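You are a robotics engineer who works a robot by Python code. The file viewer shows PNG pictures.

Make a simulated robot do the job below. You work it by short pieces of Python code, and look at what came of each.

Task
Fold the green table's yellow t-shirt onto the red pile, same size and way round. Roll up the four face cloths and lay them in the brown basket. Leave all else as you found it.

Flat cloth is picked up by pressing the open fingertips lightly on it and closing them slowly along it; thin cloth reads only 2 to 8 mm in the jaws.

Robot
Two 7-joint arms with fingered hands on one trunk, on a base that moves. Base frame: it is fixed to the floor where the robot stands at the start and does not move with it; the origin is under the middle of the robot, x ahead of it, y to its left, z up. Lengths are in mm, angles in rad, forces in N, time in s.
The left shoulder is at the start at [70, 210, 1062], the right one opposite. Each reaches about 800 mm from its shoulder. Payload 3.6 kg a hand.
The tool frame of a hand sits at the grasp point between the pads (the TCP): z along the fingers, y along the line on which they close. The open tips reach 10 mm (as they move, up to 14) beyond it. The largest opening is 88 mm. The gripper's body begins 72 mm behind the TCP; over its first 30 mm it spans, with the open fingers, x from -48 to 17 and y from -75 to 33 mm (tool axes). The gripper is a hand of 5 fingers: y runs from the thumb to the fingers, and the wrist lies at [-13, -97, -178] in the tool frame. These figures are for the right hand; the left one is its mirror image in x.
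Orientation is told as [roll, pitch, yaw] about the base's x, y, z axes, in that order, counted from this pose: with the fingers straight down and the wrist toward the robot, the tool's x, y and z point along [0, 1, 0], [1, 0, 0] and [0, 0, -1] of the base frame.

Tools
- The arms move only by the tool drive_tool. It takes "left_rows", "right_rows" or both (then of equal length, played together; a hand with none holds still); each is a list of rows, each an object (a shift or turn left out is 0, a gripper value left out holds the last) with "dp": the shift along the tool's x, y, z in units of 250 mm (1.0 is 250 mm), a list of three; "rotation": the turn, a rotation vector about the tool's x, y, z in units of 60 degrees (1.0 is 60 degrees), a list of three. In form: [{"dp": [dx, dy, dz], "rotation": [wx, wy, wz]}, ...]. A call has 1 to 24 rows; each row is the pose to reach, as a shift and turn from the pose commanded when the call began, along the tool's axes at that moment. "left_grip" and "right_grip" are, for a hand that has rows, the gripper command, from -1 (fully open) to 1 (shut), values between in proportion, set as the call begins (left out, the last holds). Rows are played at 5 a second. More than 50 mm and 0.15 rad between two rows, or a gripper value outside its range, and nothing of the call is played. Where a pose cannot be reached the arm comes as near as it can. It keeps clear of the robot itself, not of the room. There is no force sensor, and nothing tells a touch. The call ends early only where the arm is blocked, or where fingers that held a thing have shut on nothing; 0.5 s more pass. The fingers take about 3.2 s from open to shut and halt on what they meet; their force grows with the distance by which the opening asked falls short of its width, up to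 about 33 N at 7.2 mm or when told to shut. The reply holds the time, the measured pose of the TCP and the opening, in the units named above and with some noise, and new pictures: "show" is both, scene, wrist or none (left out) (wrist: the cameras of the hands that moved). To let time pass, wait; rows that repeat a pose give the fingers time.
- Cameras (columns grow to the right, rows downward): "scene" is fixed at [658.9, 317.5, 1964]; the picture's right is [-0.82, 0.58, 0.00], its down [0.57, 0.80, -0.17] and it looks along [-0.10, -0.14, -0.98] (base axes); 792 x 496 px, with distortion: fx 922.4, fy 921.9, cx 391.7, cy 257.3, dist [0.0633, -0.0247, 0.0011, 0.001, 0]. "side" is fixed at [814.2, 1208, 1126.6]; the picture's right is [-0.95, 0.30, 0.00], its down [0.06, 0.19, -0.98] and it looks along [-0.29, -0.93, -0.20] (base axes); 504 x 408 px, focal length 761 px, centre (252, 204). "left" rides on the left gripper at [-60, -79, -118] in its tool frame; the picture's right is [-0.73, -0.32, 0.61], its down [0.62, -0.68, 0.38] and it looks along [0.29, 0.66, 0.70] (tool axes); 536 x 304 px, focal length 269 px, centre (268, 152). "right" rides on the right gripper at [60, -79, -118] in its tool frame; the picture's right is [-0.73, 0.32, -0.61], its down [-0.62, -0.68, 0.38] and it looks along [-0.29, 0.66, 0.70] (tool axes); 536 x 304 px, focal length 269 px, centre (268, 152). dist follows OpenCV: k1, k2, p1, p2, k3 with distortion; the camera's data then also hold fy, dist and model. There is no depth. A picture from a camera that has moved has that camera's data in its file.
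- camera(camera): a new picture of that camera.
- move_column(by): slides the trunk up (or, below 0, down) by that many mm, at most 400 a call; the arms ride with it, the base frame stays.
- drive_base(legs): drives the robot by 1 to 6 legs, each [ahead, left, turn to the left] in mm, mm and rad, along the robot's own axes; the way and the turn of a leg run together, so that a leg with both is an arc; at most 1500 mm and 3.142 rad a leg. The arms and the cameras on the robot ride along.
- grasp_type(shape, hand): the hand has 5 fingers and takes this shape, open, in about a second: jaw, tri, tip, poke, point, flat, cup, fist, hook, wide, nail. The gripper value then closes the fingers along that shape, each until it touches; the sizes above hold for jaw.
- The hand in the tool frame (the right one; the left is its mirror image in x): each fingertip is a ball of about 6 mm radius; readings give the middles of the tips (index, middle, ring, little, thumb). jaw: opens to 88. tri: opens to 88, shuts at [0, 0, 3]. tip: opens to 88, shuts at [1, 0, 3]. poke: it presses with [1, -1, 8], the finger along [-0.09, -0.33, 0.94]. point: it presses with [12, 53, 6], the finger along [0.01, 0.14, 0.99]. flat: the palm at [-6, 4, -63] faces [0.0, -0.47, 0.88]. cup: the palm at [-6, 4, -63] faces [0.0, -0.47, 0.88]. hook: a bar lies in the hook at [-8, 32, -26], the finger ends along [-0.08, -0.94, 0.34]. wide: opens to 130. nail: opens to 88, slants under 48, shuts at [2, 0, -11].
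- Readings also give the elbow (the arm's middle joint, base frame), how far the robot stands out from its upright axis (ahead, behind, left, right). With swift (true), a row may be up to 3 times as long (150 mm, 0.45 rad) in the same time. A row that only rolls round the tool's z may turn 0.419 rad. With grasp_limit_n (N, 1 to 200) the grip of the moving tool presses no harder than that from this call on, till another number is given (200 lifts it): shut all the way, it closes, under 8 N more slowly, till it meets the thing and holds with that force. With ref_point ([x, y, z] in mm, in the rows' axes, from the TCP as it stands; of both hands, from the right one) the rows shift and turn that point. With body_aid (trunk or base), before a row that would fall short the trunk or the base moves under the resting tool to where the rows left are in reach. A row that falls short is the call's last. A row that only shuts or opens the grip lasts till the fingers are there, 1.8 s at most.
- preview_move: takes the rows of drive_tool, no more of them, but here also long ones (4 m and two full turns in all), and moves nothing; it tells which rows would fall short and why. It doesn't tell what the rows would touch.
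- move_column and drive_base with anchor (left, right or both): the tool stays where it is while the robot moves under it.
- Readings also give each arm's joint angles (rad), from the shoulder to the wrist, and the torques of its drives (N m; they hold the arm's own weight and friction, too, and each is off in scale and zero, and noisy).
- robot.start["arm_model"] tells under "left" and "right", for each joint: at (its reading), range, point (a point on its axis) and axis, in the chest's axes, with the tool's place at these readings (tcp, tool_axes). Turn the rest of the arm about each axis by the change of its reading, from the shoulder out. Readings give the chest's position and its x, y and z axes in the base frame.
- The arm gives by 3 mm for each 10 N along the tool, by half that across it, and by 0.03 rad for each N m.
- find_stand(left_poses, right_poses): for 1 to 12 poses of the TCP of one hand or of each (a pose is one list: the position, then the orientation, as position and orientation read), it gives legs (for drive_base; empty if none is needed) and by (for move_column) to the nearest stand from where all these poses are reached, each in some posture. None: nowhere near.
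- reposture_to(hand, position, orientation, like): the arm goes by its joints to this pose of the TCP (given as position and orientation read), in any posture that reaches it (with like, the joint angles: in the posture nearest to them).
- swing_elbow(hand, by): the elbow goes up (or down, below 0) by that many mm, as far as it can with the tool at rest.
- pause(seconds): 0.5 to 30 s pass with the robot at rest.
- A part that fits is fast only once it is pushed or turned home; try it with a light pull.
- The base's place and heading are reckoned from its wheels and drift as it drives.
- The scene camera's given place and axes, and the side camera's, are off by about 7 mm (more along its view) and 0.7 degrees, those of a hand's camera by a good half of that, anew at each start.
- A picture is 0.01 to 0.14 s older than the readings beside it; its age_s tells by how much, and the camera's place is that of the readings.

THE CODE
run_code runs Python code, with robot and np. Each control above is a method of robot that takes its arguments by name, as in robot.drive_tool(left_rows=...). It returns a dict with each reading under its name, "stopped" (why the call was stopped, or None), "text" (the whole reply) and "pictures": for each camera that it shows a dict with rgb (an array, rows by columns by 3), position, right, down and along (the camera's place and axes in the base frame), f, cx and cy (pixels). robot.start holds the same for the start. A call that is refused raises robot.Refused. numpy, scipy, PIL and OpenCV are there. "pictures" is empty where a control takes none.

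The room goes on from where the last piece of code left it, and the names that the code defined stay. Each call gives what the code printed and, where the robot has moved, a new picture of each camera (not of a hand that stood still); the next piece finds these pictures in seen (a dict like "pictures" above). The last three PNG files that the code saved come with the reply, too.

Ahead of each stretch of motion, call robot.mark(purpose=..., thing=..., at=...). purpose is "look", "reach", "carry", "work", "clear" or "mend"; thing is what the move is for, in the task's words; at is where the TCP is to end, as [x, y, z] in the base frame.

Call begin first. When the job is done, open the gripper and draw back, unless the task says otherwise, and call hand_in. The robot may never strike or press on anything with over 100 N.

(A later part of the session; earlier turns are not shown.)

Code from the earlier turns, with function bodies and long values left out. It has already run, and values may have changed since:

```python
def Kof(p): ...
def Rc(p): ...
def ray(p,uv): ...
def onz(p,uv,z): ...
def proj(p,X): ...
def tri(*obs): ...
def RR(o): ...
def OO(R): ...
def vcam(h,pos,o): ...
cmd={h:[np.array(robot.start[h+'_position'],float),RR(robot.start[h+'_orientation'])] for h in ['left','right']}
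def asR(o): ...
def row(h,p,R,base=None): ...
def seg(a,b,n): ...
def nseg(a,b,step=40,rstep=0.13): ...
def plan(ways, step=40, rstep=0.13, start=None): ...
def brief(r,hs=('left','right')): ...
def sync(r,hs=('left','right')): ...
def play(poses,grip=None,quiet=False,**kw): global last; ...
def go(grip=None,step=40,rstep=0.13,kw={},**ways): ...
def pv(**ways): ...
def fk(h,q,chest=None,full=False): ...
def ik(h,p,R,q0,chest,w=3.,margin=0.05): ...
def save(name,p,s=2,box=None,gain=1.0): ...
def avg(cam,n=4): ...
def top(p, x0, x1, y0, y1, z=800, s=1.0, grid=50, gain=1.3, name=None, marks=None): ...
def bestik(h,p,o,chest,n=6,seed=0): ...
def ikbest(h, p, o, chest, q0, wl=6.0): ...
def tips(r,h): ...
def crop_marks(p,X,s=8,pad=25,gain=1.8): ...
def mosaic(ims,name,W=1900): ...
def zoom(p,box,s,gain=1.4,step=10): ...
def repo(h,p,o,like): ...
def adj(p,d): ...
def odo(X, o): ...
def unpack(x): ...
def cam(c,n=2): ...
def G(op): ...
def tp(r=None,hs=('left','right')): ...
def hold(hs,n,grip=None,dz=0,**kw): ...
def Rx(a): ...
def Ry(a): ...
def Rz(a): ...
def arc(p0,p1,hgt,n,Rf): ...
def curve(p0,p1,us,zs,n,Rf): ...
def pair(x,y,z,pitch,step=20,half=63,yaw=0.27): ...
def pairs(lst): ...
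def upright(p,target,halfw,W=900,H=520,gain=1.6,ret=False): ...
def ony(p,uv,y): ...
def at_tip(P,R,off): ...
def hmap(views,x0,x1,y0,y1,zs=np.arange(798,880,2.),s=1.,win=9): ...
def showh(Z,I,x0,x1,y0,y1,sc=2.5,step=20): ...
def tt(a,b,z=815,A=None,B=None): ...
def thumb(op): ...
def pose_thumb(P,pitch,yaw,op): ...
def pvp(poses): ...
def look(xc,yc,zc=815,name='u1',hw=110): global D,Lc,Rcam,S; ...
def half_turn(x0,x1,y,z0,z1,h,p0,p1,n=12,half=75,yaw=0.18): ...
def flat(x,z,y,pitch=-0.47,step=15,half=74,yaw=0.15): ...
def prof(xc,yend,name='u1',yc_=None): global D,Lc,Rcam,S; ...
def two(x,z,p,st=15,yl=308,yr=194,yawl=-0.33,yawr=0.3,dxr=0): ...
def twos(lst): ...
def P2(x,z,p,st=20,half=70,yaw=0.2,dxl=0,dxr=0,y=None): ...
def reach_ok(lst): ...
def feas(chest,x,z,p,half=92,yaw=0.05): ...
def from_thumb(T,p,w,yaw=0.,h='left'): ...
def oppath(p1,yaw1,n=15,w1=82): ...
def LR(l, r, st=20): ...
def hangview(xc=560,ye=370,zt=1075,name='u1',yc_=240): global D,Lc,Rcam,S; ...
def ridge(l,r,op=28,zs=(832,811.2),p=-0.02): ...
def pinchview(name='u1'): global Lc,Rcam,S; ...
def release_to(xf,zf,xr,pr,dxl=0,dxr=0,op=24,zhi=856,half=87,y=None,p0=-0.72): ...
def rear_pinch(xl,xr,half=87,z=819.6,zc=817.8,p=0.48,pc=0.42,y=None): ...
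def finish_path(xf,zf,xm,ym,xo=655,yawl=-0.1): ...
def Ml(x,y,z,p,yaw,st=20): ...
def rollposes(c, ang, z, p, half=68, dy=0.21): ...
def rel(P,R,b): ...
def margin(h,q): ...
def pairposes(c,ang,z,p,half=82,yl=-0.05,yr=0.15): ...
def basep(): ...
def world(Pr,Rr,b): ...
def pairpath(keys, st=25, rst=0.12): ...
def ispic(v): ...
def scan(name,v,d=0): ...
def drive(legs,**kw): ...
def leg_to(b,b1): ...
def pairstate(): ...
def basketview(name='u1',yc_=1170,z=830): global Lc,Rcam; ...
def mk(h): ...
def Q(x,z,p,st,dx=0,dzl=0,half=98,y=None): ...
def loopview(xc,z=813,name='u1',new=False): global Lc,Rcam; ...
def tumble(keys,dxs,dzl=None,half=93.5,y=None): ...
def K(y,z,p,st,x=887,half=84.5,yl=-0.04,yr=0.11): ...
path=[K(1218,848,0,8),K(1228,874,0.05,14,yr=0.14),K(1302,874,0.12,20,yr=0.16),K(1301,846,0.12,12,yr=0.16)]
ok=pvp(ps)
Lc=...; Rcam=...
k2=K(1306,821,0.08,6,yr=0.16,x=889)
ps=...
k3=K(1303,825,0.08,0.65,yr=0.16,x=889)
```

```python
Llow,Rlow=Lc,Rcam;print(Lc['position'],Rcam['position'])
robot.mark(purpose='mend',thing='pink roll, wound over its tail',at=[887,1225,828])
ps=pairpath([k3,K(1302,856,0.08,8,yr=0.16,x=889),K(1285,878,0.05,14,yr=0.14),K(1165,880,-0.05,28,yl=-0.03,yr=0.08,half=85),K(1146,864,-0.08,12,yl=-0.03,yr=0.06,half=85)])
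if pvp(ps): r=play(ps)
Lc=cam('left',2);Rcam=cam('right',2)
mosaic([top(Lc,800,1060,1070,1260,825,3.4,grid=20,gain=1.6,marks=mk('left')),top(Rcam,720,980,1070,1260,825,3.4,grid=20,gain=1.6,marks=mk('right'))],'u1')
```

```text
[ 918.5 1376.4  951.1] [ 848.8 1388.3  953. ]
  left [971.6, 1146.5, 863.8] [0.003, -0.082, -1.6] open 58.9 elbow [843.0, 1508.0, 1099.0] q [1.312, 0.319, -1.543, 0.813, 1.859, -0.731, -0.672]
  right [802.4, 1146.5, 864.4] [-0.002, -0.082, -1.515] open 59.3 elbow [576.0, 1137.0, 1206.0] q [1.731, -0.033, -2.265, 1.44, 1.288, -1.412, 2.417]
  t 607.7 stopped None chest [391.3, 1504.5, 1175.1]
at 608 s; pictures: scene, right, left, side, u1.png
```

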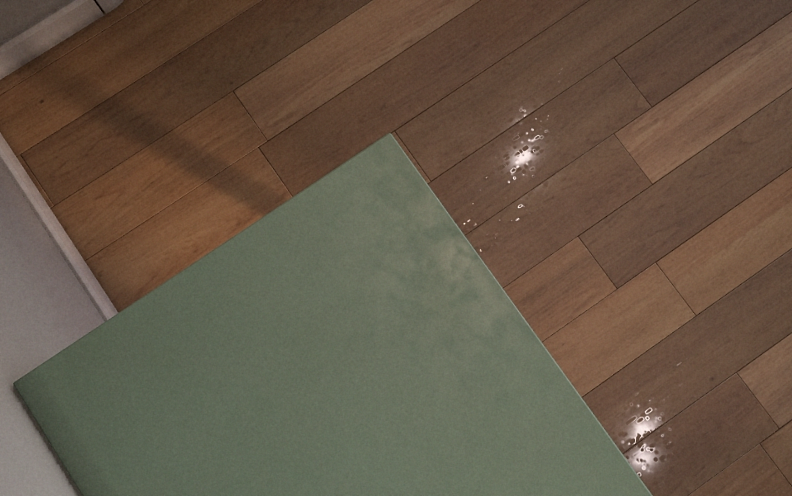

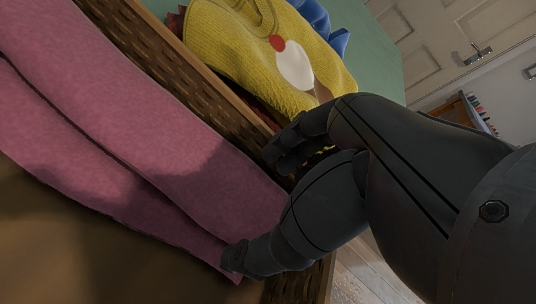

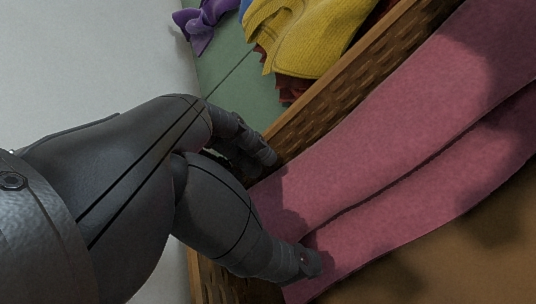

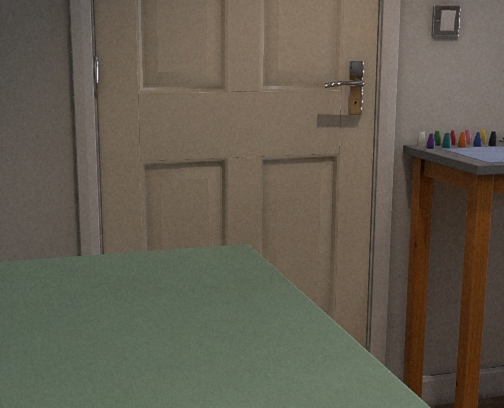

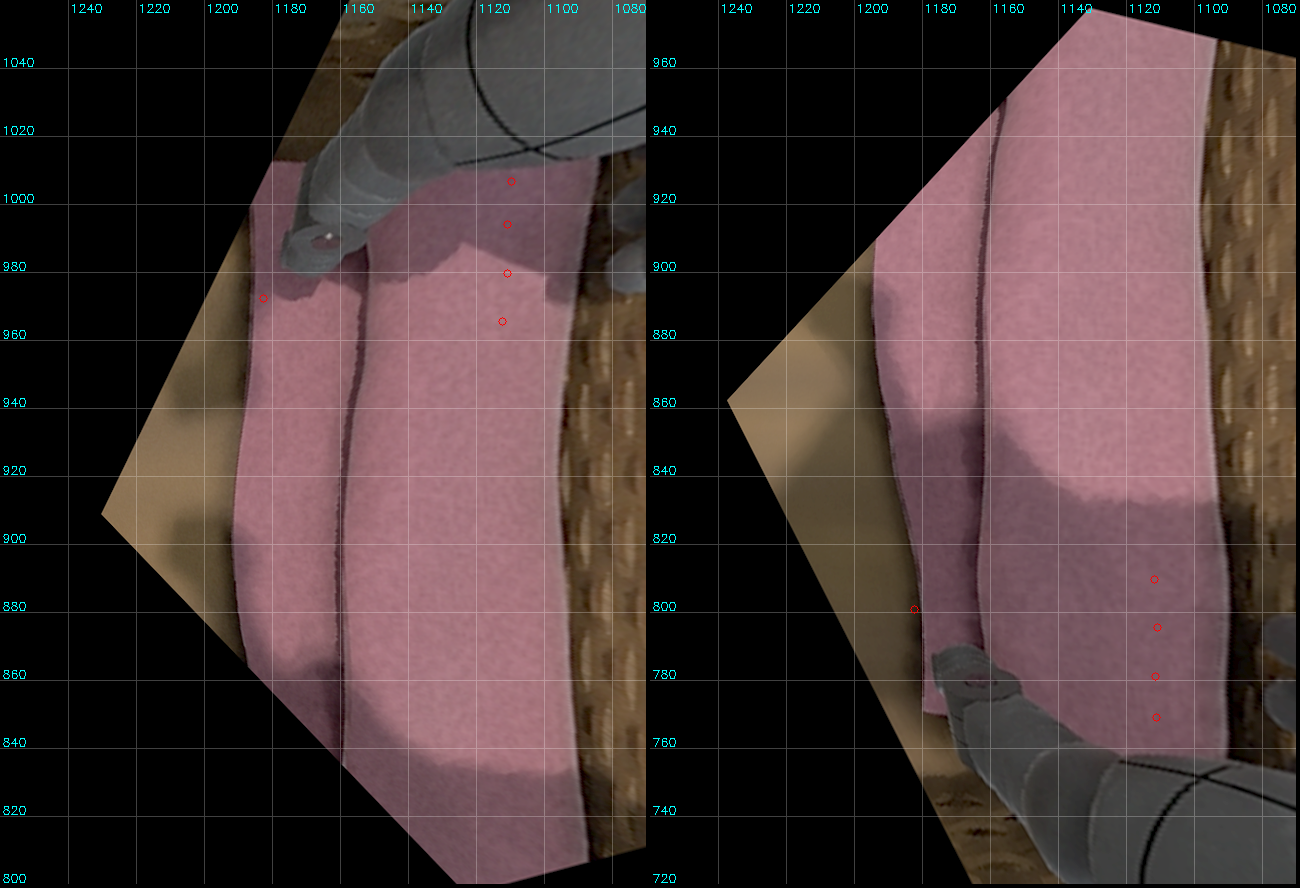

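```python
def K2(y,z,p,st): return K(y,z,p,st,yl=-0.03,yr=0.06,half=85)
ps=pairpath([K2(1146,864,-.08,10),K2(1145,842,-.08,11),K2(1145,829,-.08,6.5),K2(1160,833,-.08,8),K2(1176,835,-.08,8),K2(1190,835,-.08,8)])
if pvp(ps): r=play(ps)
Lc=cam('left',2);Rcam=cam('right',2)
mosaic([top(Lc,800,1060,1070,1260,825,3,grid=20,gain=1.6,marks=mk('left')),top(Rcam,720,980,1070,1260,825,3,grid=20,gain=1.6,marks=mk('right')),np.vstack([upright(Lc,(945,1160,830),100,740,390),upright(Rcam,(830,1160,830),100,740,390)])],'u1')
```

```text
left [971.7, 1190.6, 835.5] [0.005, -0.082, -1.6] open 59.3 elbow [857.0, 1554.0, 1088.0] q [1.264, 0.471, -1.571, 1.002, 1.833, -0.658, -0.646]
  right [802.6, 1191.2, 835.3] [-0.003, -0.082, -1.515] open 59.3 elbow [594.0, 1169.0, 1188.0] q [1.679, -0.155, -2.299, 1.396, 1.318, -1.414, 2.503]
  t 610.6 stopped None chest [391.3, 1504.9, 1174.2]
at 611 s; pictures: scene, right, left, side, u1.png
```

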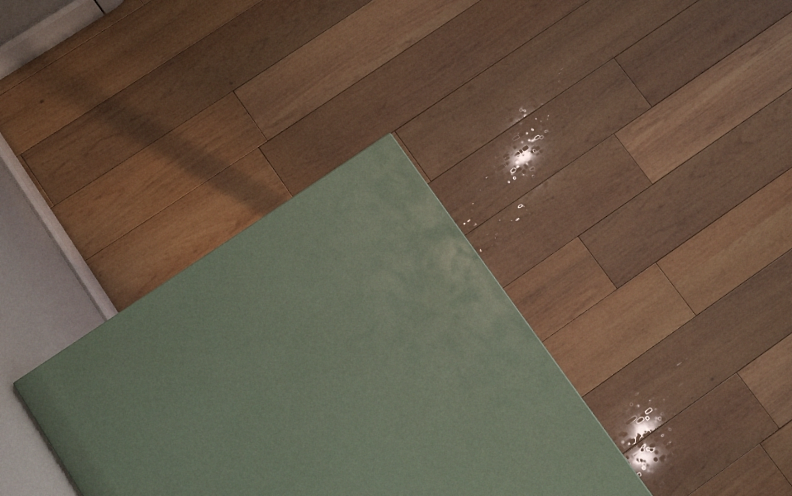

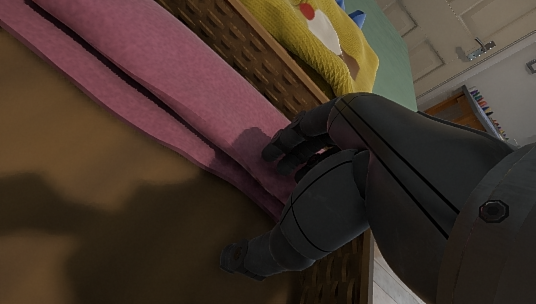

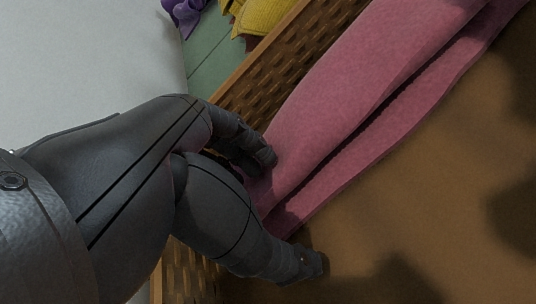

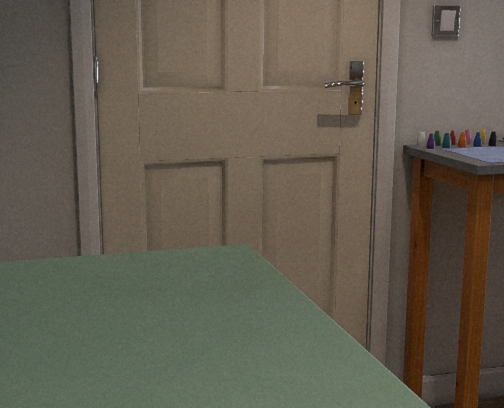

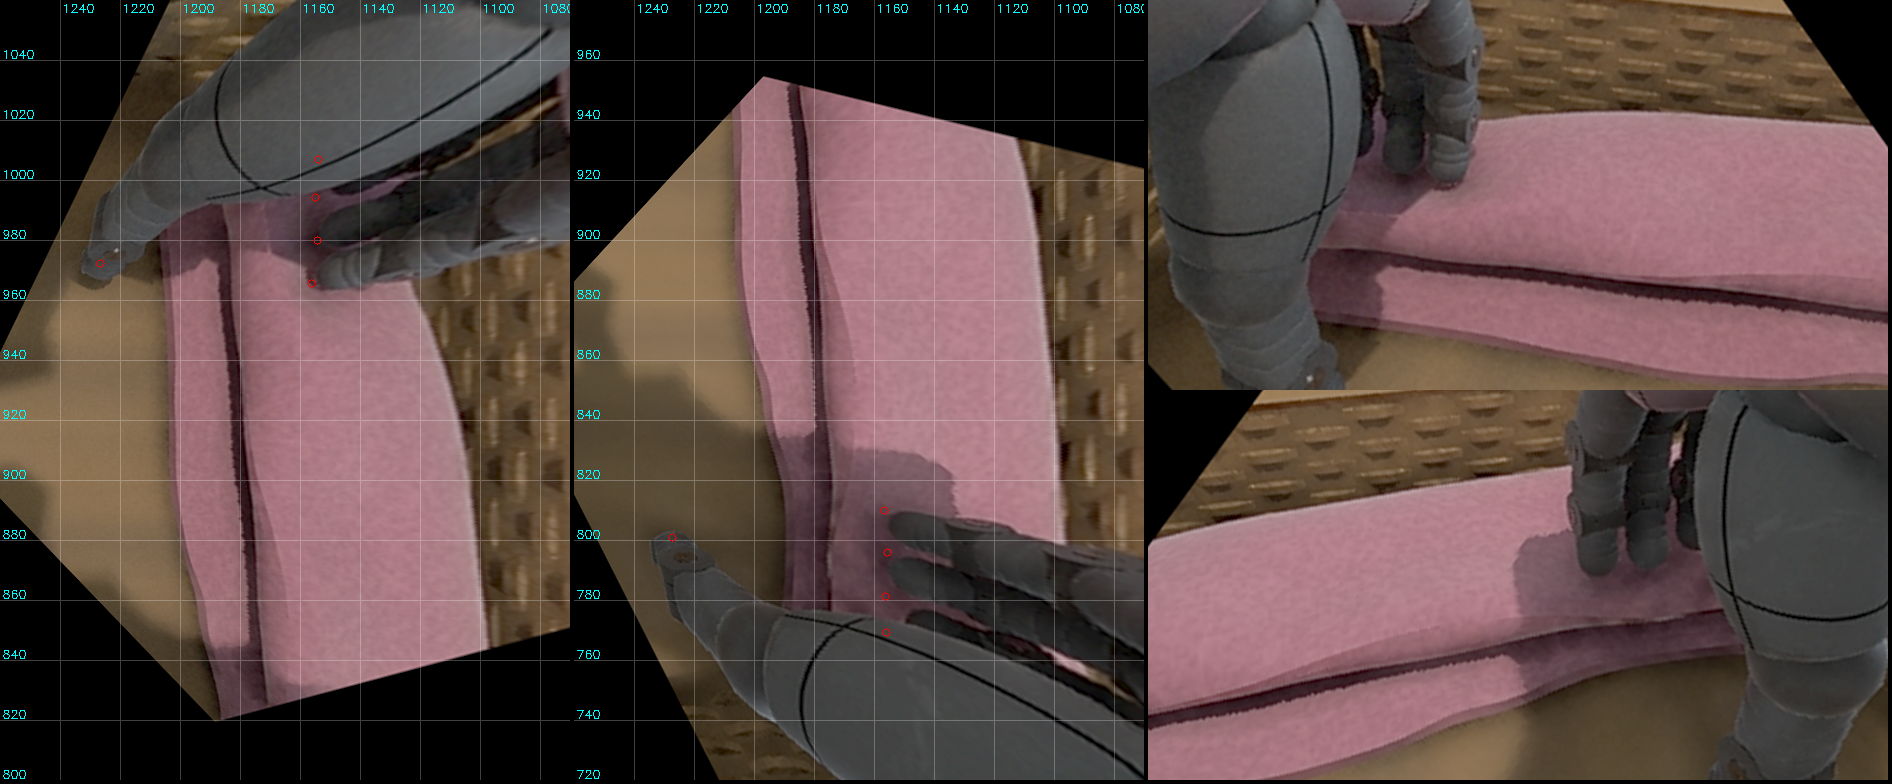

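```python
robot.mark(purpose='mend',thing='pink roll, back to the table to wind it tight',at=[887,1152,820])
def K3(y,z,p,st): return K(y,z,p,st,yl=-0.04,yr=0.09,half=83,x=889)
ps=pairpath([K2(1190,835,-.08,8),K3(1183,856,-.08,11),K3(1152,858,-.1,12),K3(1149,842,-.12,8),K3(1149,825.5,-.12,6)])
if pvp(ps):
    r=play(ps,{'left':G(80),'right':G(80)});tp()
basketview(yc_=1150)
```

```text
left [972.0, 1149.4, 825.8] [0.002, -0.122, -1.613] open 80.3 elbow [834.0, 1506.0, 1071.0] q [1.215, 0.295, -1.459, 0.731, 1.887, -0.696, -0.826]
  right [806.4, 1149.4, 826.1] [-0.012, -0.117, -1.485] open 80.7 elbow [584.0, 1147.0, 1172.0] q [1.628, -0.077, -2.288, 1.356, 1.204, -1.412, 2.417]
  t 613.6 stopped None chest [391.2, 1504.3, 1173.3]
   left tool tips [[-5.2, 43.8, 4.4], [9.6, 46.2, 3.3], [22.9, 47.1, -0.1], [35.6, 45.2, -15.5], [-0.5, -46.9, 2.1]] 
      z bottoms [820.8 822.2 825.7 840.8 812. ] tq [16.38, 0.3, 3.75, 0.48, 0.28, 0.41, -0.08]
   right tool tips [[4.5, 47.0, 3.3], [-8.9, 46.2, 4.0], [-22.6, 45.8, 0.9], [-36.7, 45.8, -15.1], [-0.6, -47.0, 2.0]] 
      z bottoms [822.3 821.6 824.8 840.9 812.6] tq [13.67, 0.67, 4.21, -0.96, -0.42, -0.34, 0.06]
at 614 s; pictures: scene, right, left, side, u1.png
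```

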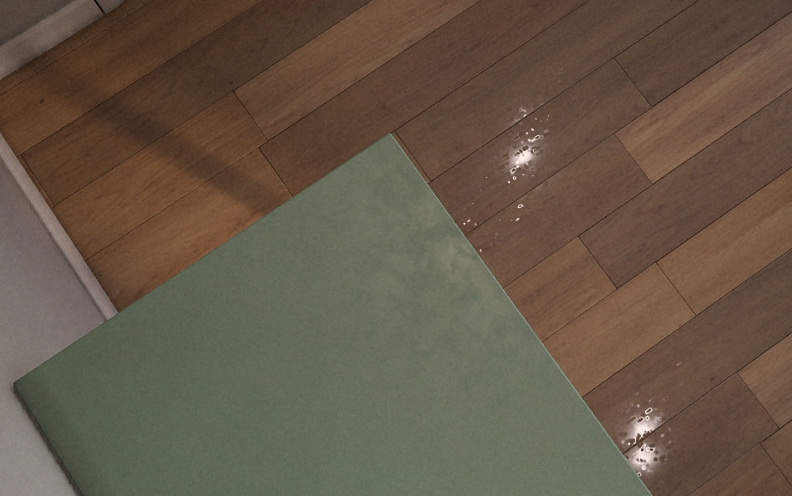

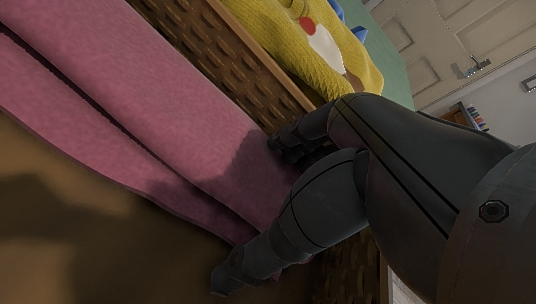

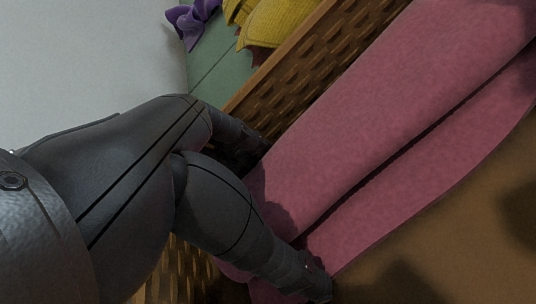

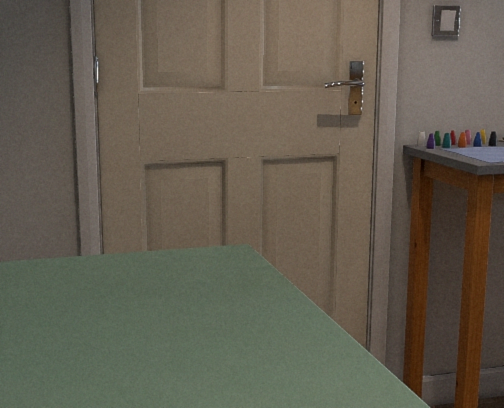

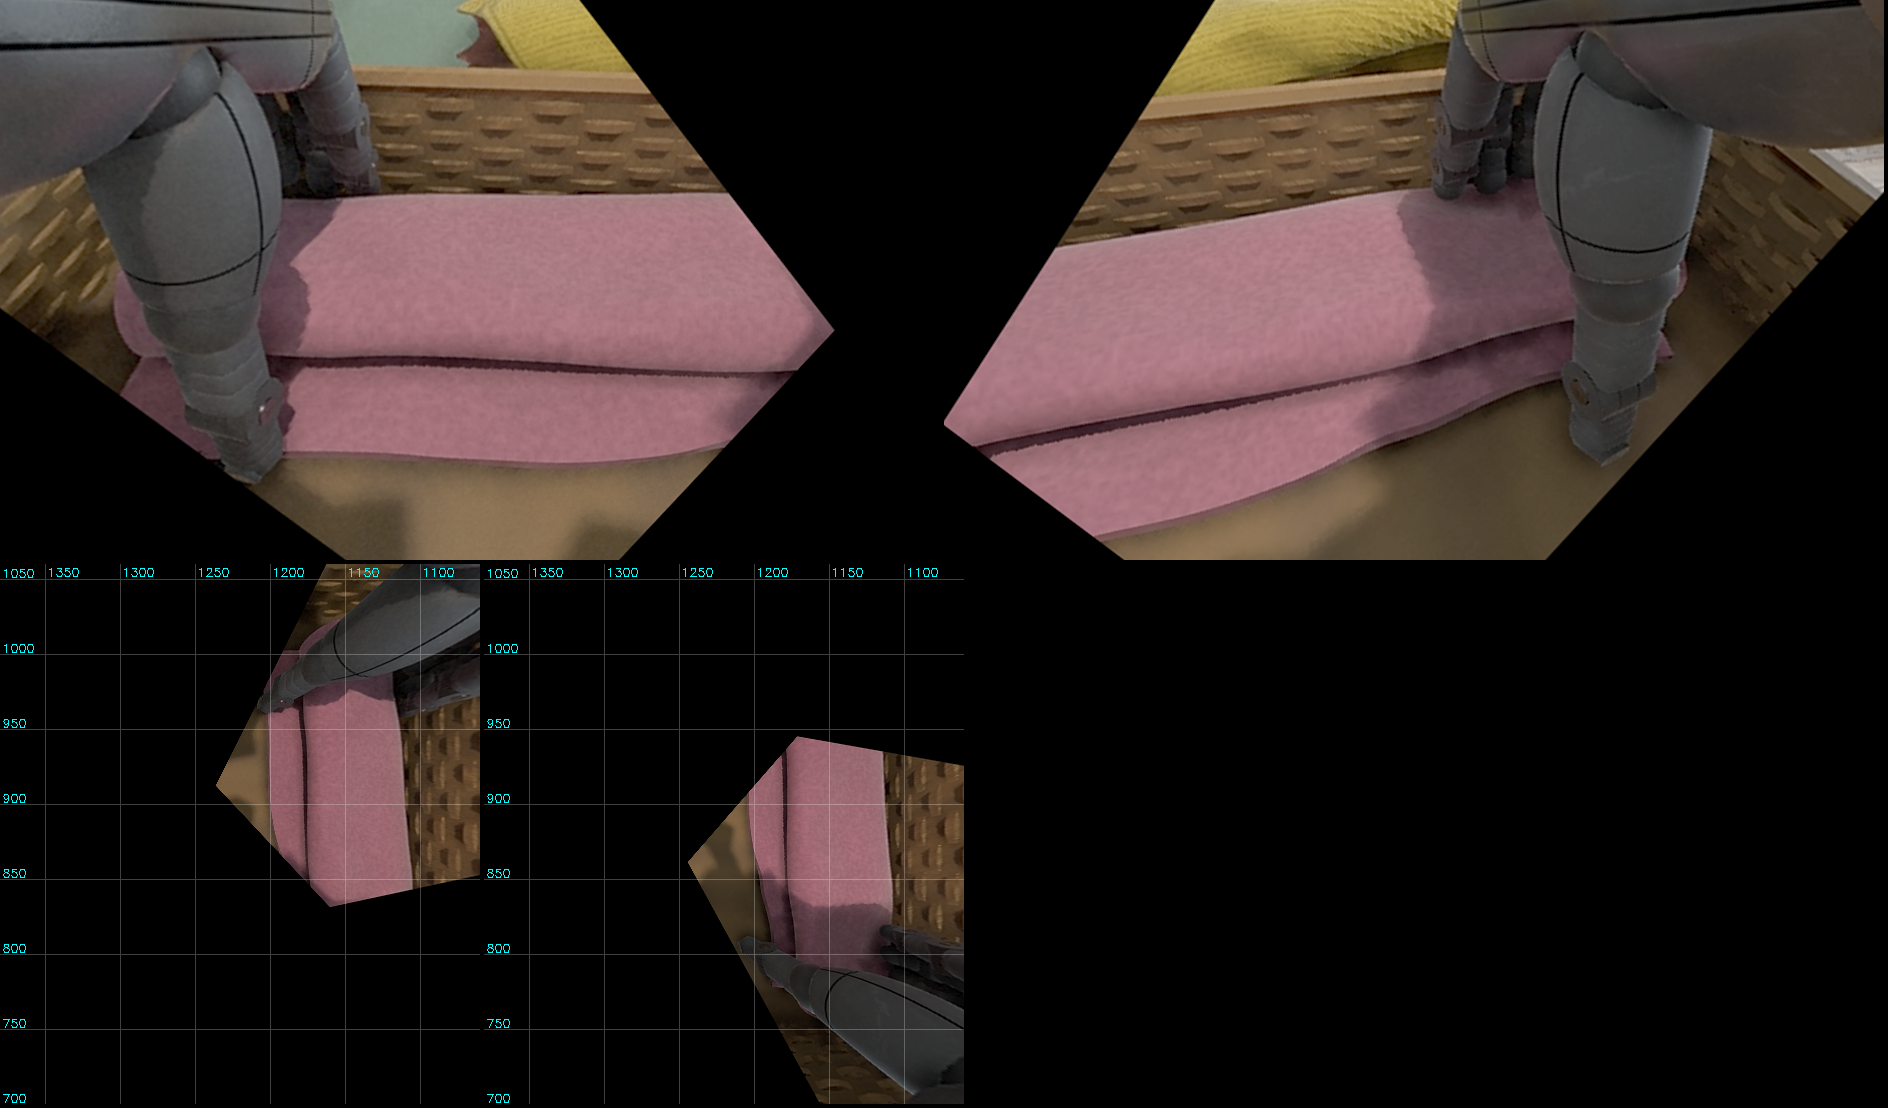

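```python
r=play(pairpath([K3(1149,825.5,-.12,6),K3(1149,821.5,-.03,0.7)]),{'left':G(34),'right':G(34)},quiet=True);tp()
ps=pairpath([K3(1149,821.5,-.03,1),K3(1156,845,0,8),K3(1165,900,0.03,18),(850,1175,-1.3,975,0.08,84,-0.04,0.06,25)])
if pvp(ps): r=play(ps);tp()
Lc=cam('left',2);Rcam=cam('right',2)
mosaic([upright(Lc,cmd['left'][0]-[35,0,10],120,940,560),upright(Rcam,cmd['right'][0]+[35,0,-10],120,940,560)],'u1')
```

```text
left tool tips [[-5.2, 13.3, 2.3], [8.9, 14.3, 2.9], [22.3, 9.2, 0.2], [36.4, 10.7, -10.7], [-1.5, -16.0, 1.7]] 
      z bottoms [813.3 812.8 815.4 826.4 812.9] tq [16.86, 0.82, 3.07, 0.0, 0.18, 0.37, -0.06]
   right tool tips [[5.4, 13.8, 2.9], [-8.3, 13.8, 2.2], [-22.9, 9.2, 1.2], [-36.1, 10.3, -11.2], [1.7, -16.5, 1.7]] 
      z bottoms [814.4 815.1 816.  828.5 814.7] tq [12.0, 0.21, 3.59, -0.51, 0.07, -0.12, -0.02]
  left [930.8, 1199.2, 974.7] [-0.004, 0.075, -1.34] open 17.6 elbow [873.0, 1572.0, 1197.0] q [1.676, 0.557, -1.775, 1.422, 1.567, -0.873, 0.213]
  right [770.7, 1153.2, 974.6] [0.002, 0.079, -1.237] open 17.9 elbow [509.0, 1095.0, 1302.0] q [2.058, 0.213, -2.183, 1.796, 1.426, -1.272, 2.135]
  t 619.3 stopped None chest [391.6, 1504.1, 1174.3]
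   left tool tips [[-5.2, 13.3, 2.3], [8.9, 14.3, 2.9], [23.1, 7.7, -0.3], [36.3, 10.0, -10.5], [-0.6, -16.4, 1.8]] 
      z bottoms [965.4 964.7 968.3 978.3 968.1] tq [16.12, 0.92, 5.74, -0.8, -0.07, 0.35, -0.05]
   right tool tips [[5.4, 13.8, 2.9], [-8.3, 13.8, 2.2], [-22.6, 8.7, -0.8], [-36.2, 8.5, -10.4], [0.9, -16.6, 1.2]] 
      z bottoms [964.6 965.3 968.7 978.2 968.7] tq [12.18, 0.77, 4.2, -1.15, -0.34, -0.36, 0.03]
at 621 s; pictures: scene, right, left, side, u1.png
```

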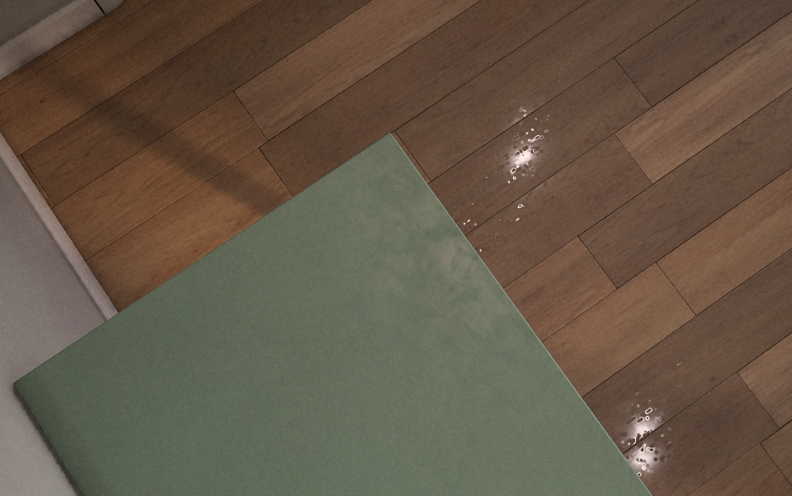

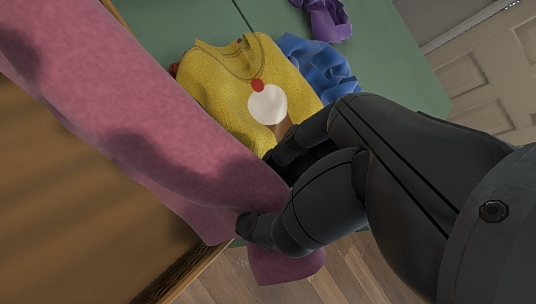

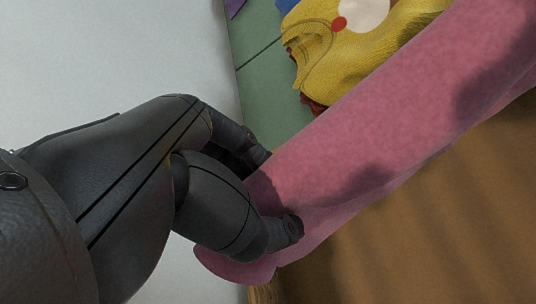

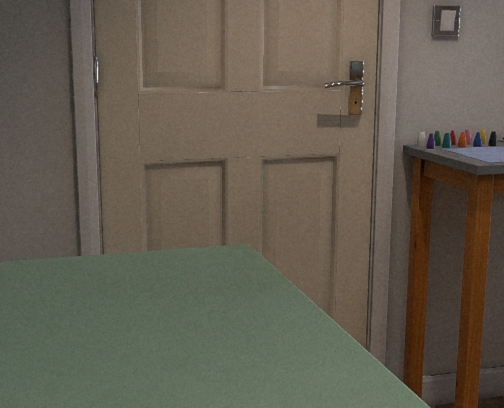

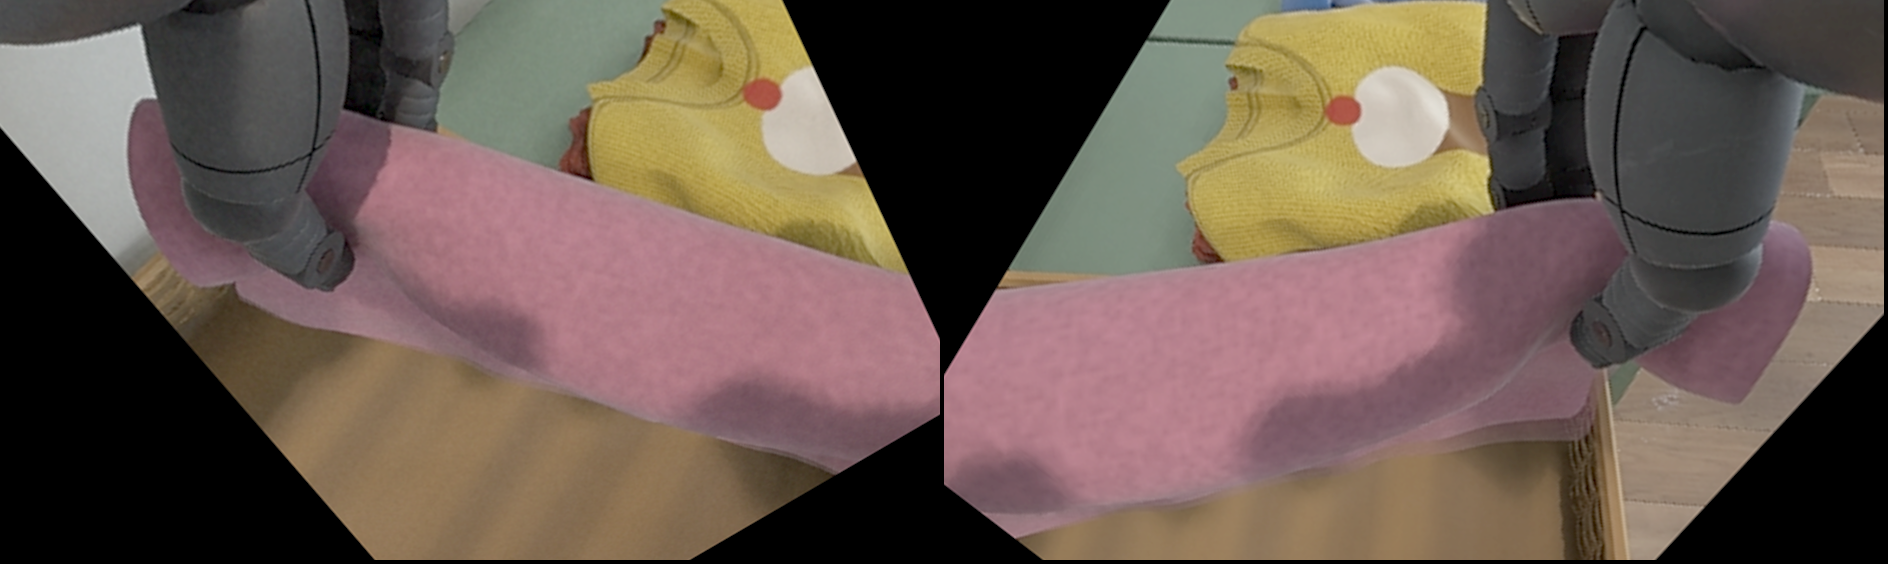

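```python
robot.mark(purpose='mend',thing='pink roll, back to the table to wind it tight',at=[640,255,975])
b=basep();c=world((555,0,0),np.eye(3),b)[0]
ps=pairpath([pairstate(),(c[0],c[1],b[2],975,0.08,84,-0.04,0.04,35)],rst=0.12)
if pvp(ps):
    r=play(ps,quiet=True)
    b=basep();b1=(365,1150,0);b2=(150,1100,0);b3=(88,245,0)
    r=drive([leg_to(b,b1),leg_to(b1,b2),leg_to(b2,b3)]);brief(r)
    s0=pairstate();print(np.round(s0,2))
    hangview(s0[0],s0[1]+135,1000,yc_=s0[1])
```

```text
base [41.0, 232.3, -0.042] stopped None t 632.2
  left [595.7, 300.7, 974.5] [-0.004, 0.079, -0.077] open 17.6 elbow [391.0, 579.0, 1225.0] q [1.791, 0.59, -1.887, 1.836, 1.129, -1.157, 1.353]
  right [590.5, 133.5, 975.5] [0.0, 0.078, 0.002] open 17.6 elbow [363.0, -108.0, 1281.0] q [2.011, 0.475, -2.173, 1.824, 1.248, -0.951, 1.452]
  t 632.2 stopped None chest [45.7, 235.0, 1174.3]
[593.1 217.1  -0.  975.    0.1  83.6  -0.1   0. ]
at 633 s; pictures: scene, right, left, side, u1.png
```

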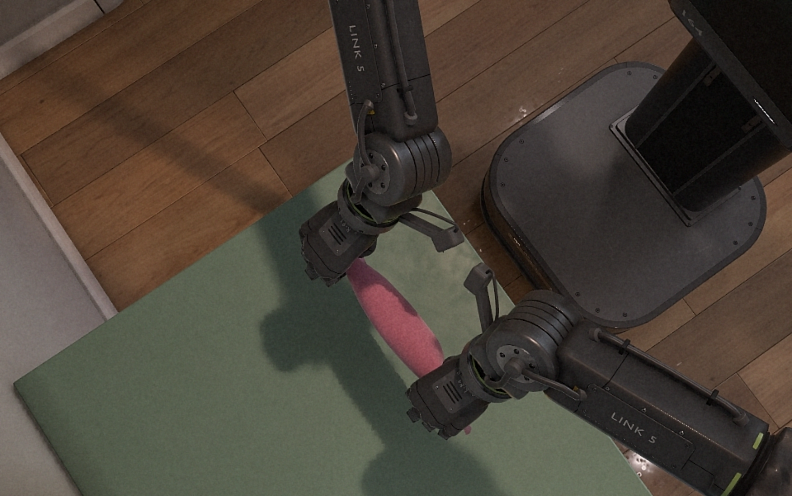

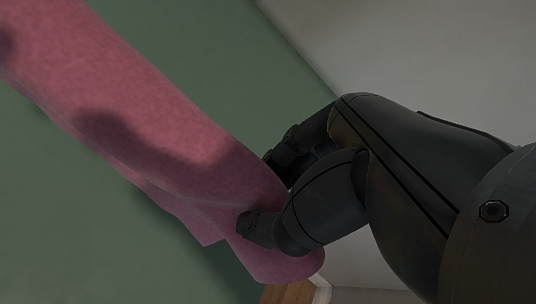

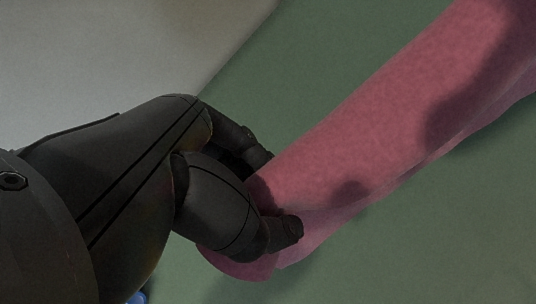

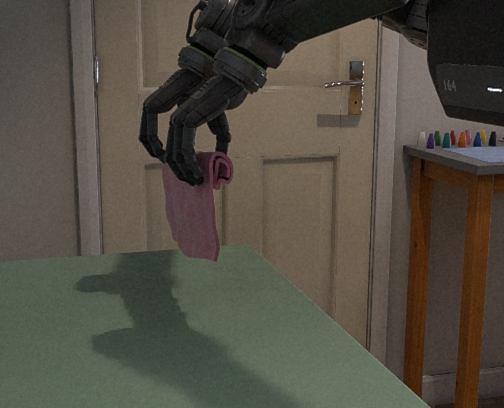

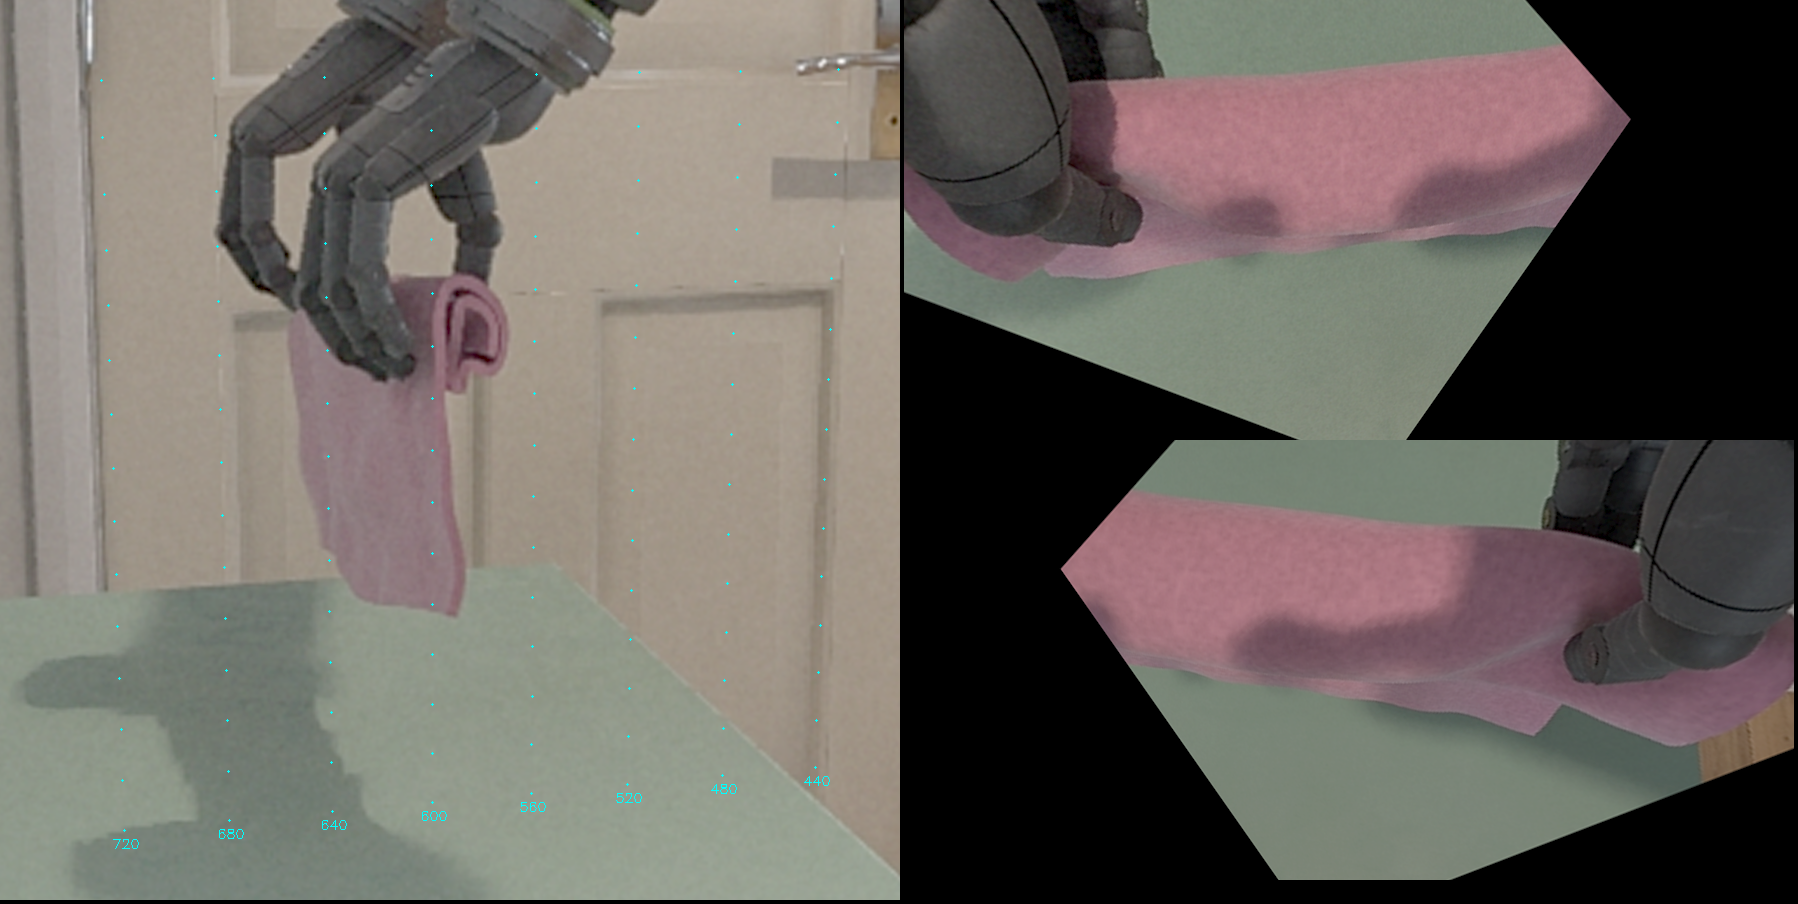

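```python
robot.mark(purpose='mend',thing='pink face cloth (wind the tail up again)',at=[668,217,822])
yc=217
def KT(x,z,p,st,half=84,yw=0.04,y=None): return (x,yc if y is None else y,0,z,p,half,-yw,yw,st)
k2=KT(668,821,-0.1,7)
ps=pairpath([pairstate(),KT(580,905,0.05,22),KT(612,872,0,16),KT(650,838,-0.08,14),k2])
k3=KT(668,826,-0.03,0.72)
if pvp(ps):
    play(ps,quiet=True)
    r=play(pairpath([k2,k3]),{'left':G(64),'right':G(64)});tp()
prof(660,360,yc_=yc)
```

```text
left [667.6, 300.3, 825.9] [0.0, -0.031, -0.04] open 62.0 elbow [412.0, 530.0, 1136.0] q [1.478, 0.417, -1.998, 1.424, 0.768, -0.873, 1.48]
  right [668.4, 132.2, 825.6] [-0.002, -0.033, 0.042] open 64.4 elbow [397.0, -70.0, 1156.0] q [1.562, 0.344, -2.147, 1.374, 0.848, -0.738, 1.484]
  t 638.6 stopped None chest [45.9, 233.9, 1174.4]
   left tool tips [[-5.2, 38.1, 2.5], [9.2, 38.3, 3.4], [24.2, 37.6, 0.3], [36.2, 37.9, -11.3], [0.0, -39.1, 1.8]] 
      z bottoms [818.6 817.7 820.8 832.4 816.9] tq [15.78, 0.95, 5.02, -0.91, -0.33, 0.15, -0.06]
   right tool tips [[4.9, 37.9, 3.3], [-9.1, 38.4, 3.5], [-23.9, 37.1, 0.1], [-35.8, 39.2, -12.5], [-0.5, -39.5, 1.4]] 
      z bottoms [817.5 817.4 820.8 833.5 816.9] tq [14.42, -0.2, 4.82, -1.07, -0.28, 0.09, 0.01]
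at 639 s; pictures: scene, right, left, side, u1.png
```

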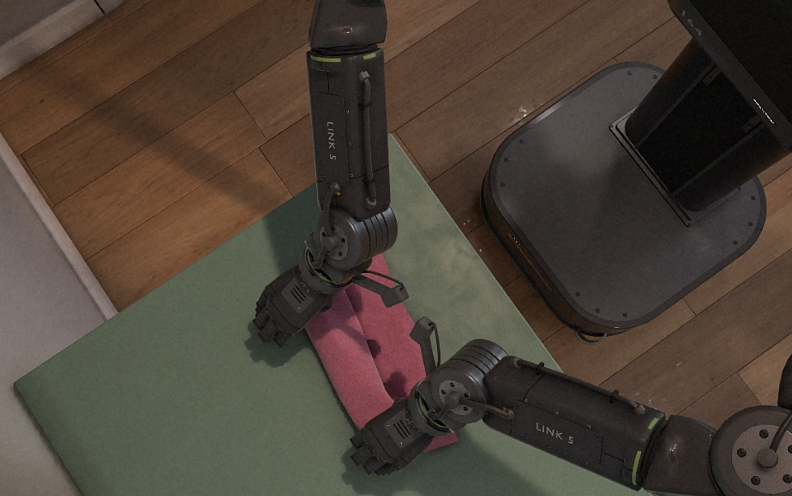

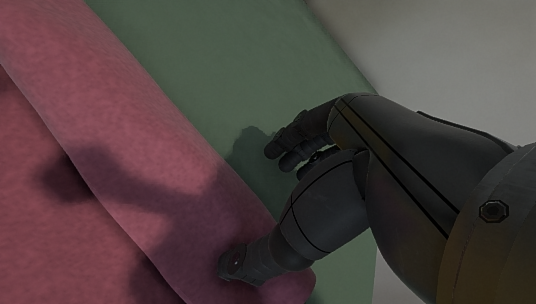

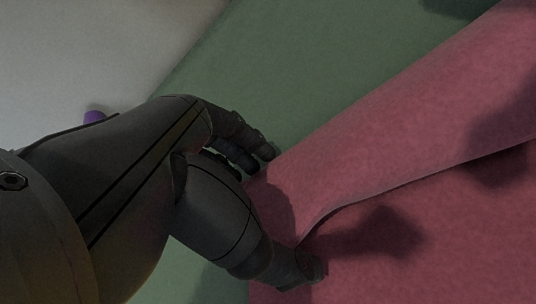

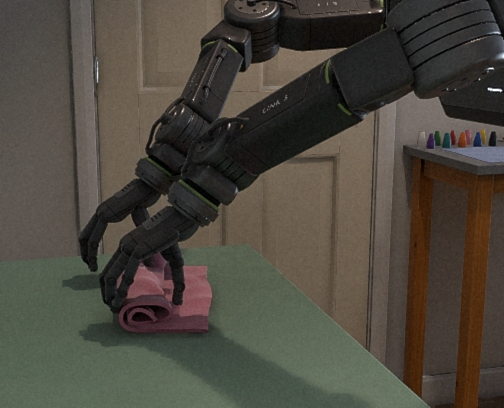

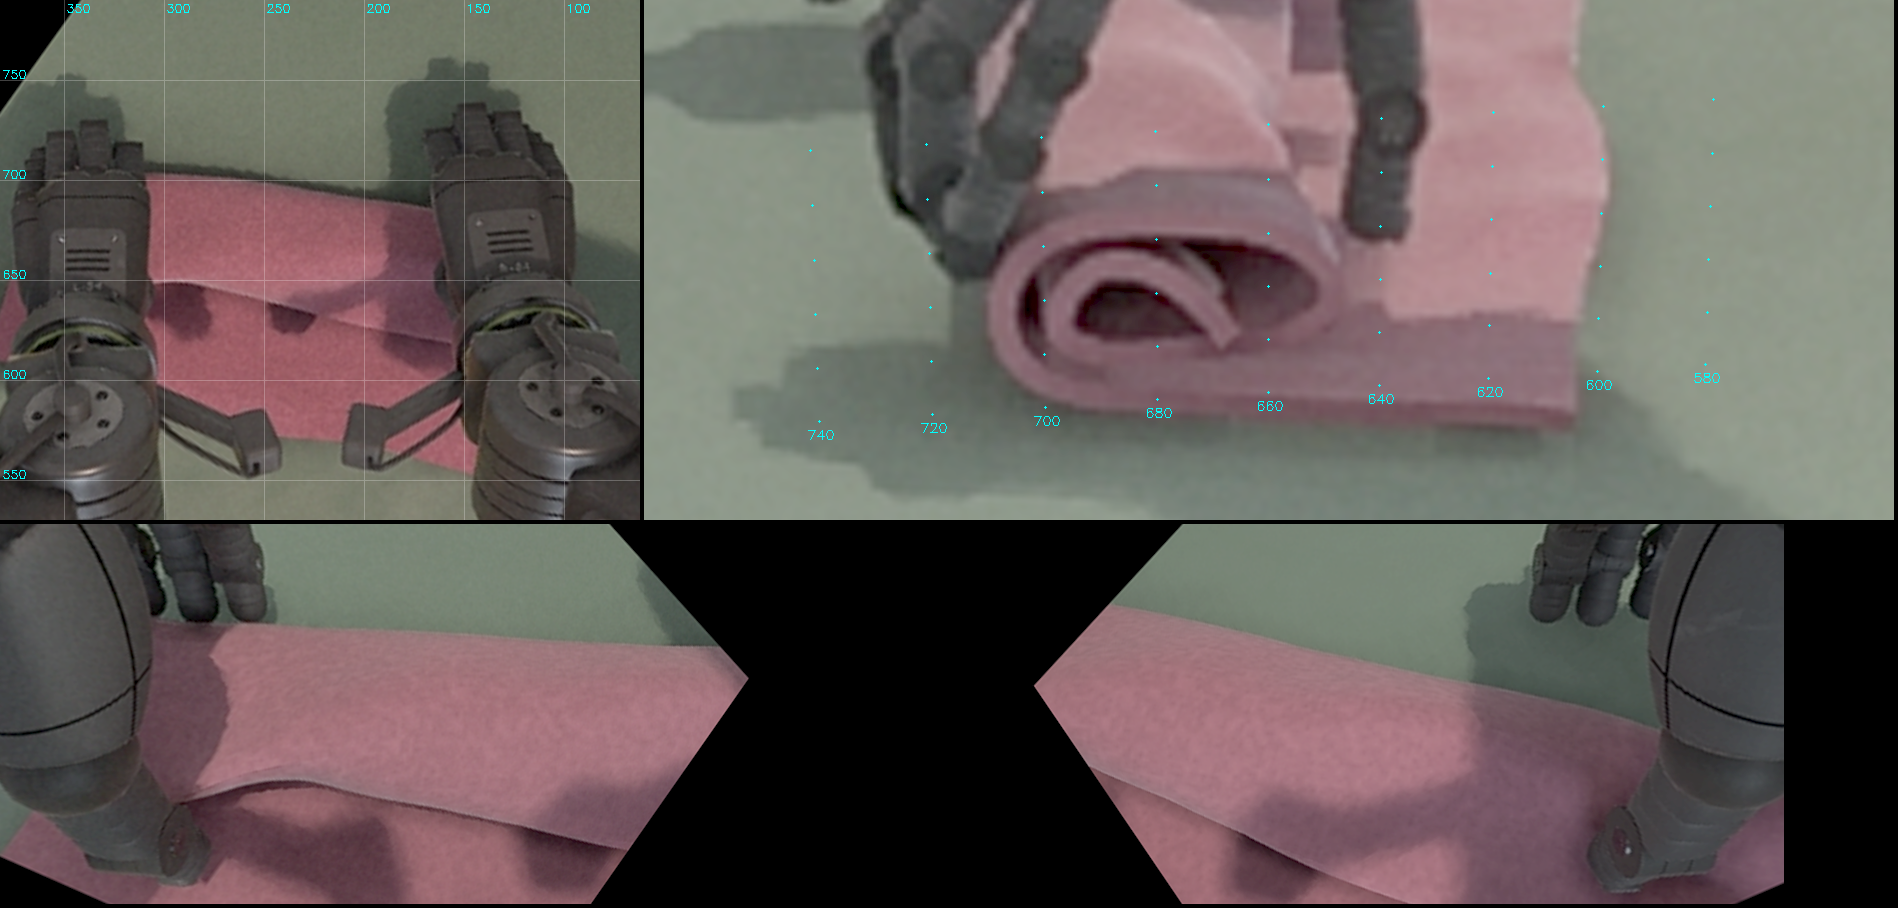

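```python
ps=plan(twos([P2(668,850,0.02,8,half=85,yaw=0.02),P2(676,868,0.25,10,half=87,yaw=0,dxl=4,dxr=-4),P2(680,864,0.48,10,half=87,yaw=0,dxl=8,dxr=-8)]),rstep=0.1)
if pvp(ps):
    n=3
    play({h:v[:n] for h,v in ps.items()},quiet=True)
    r=play({h:v[n:] for h,v in ps.items()},{'left':G(27),'right':G(27)})
prof(660,360,yc_=yc);loopview(660,816,'u2')
```

```text
left [688.0, 303.7, 864.4] [0.002, 0.48, 0.002] open 26.1 elbow [425.0, 445.0, 1133.0] q [1.454, 0.141, -1.778, 0.674, 1.574, -1.201, 0.599]
  right [671.4, 130.0, 864.6] [0.0, 0.478, 0.0] open 26.1 elbow [409.0, -6.0, 1146.0] q [1.511, 0.141, -1.922, 0.756, 1.698, -1.14, 0.59]
  t 642.6 stopped None chest [46.3, 233.9, 1174.4]
at 643 s; pictures: scene, right, left, side, u1.png, u2.png
```

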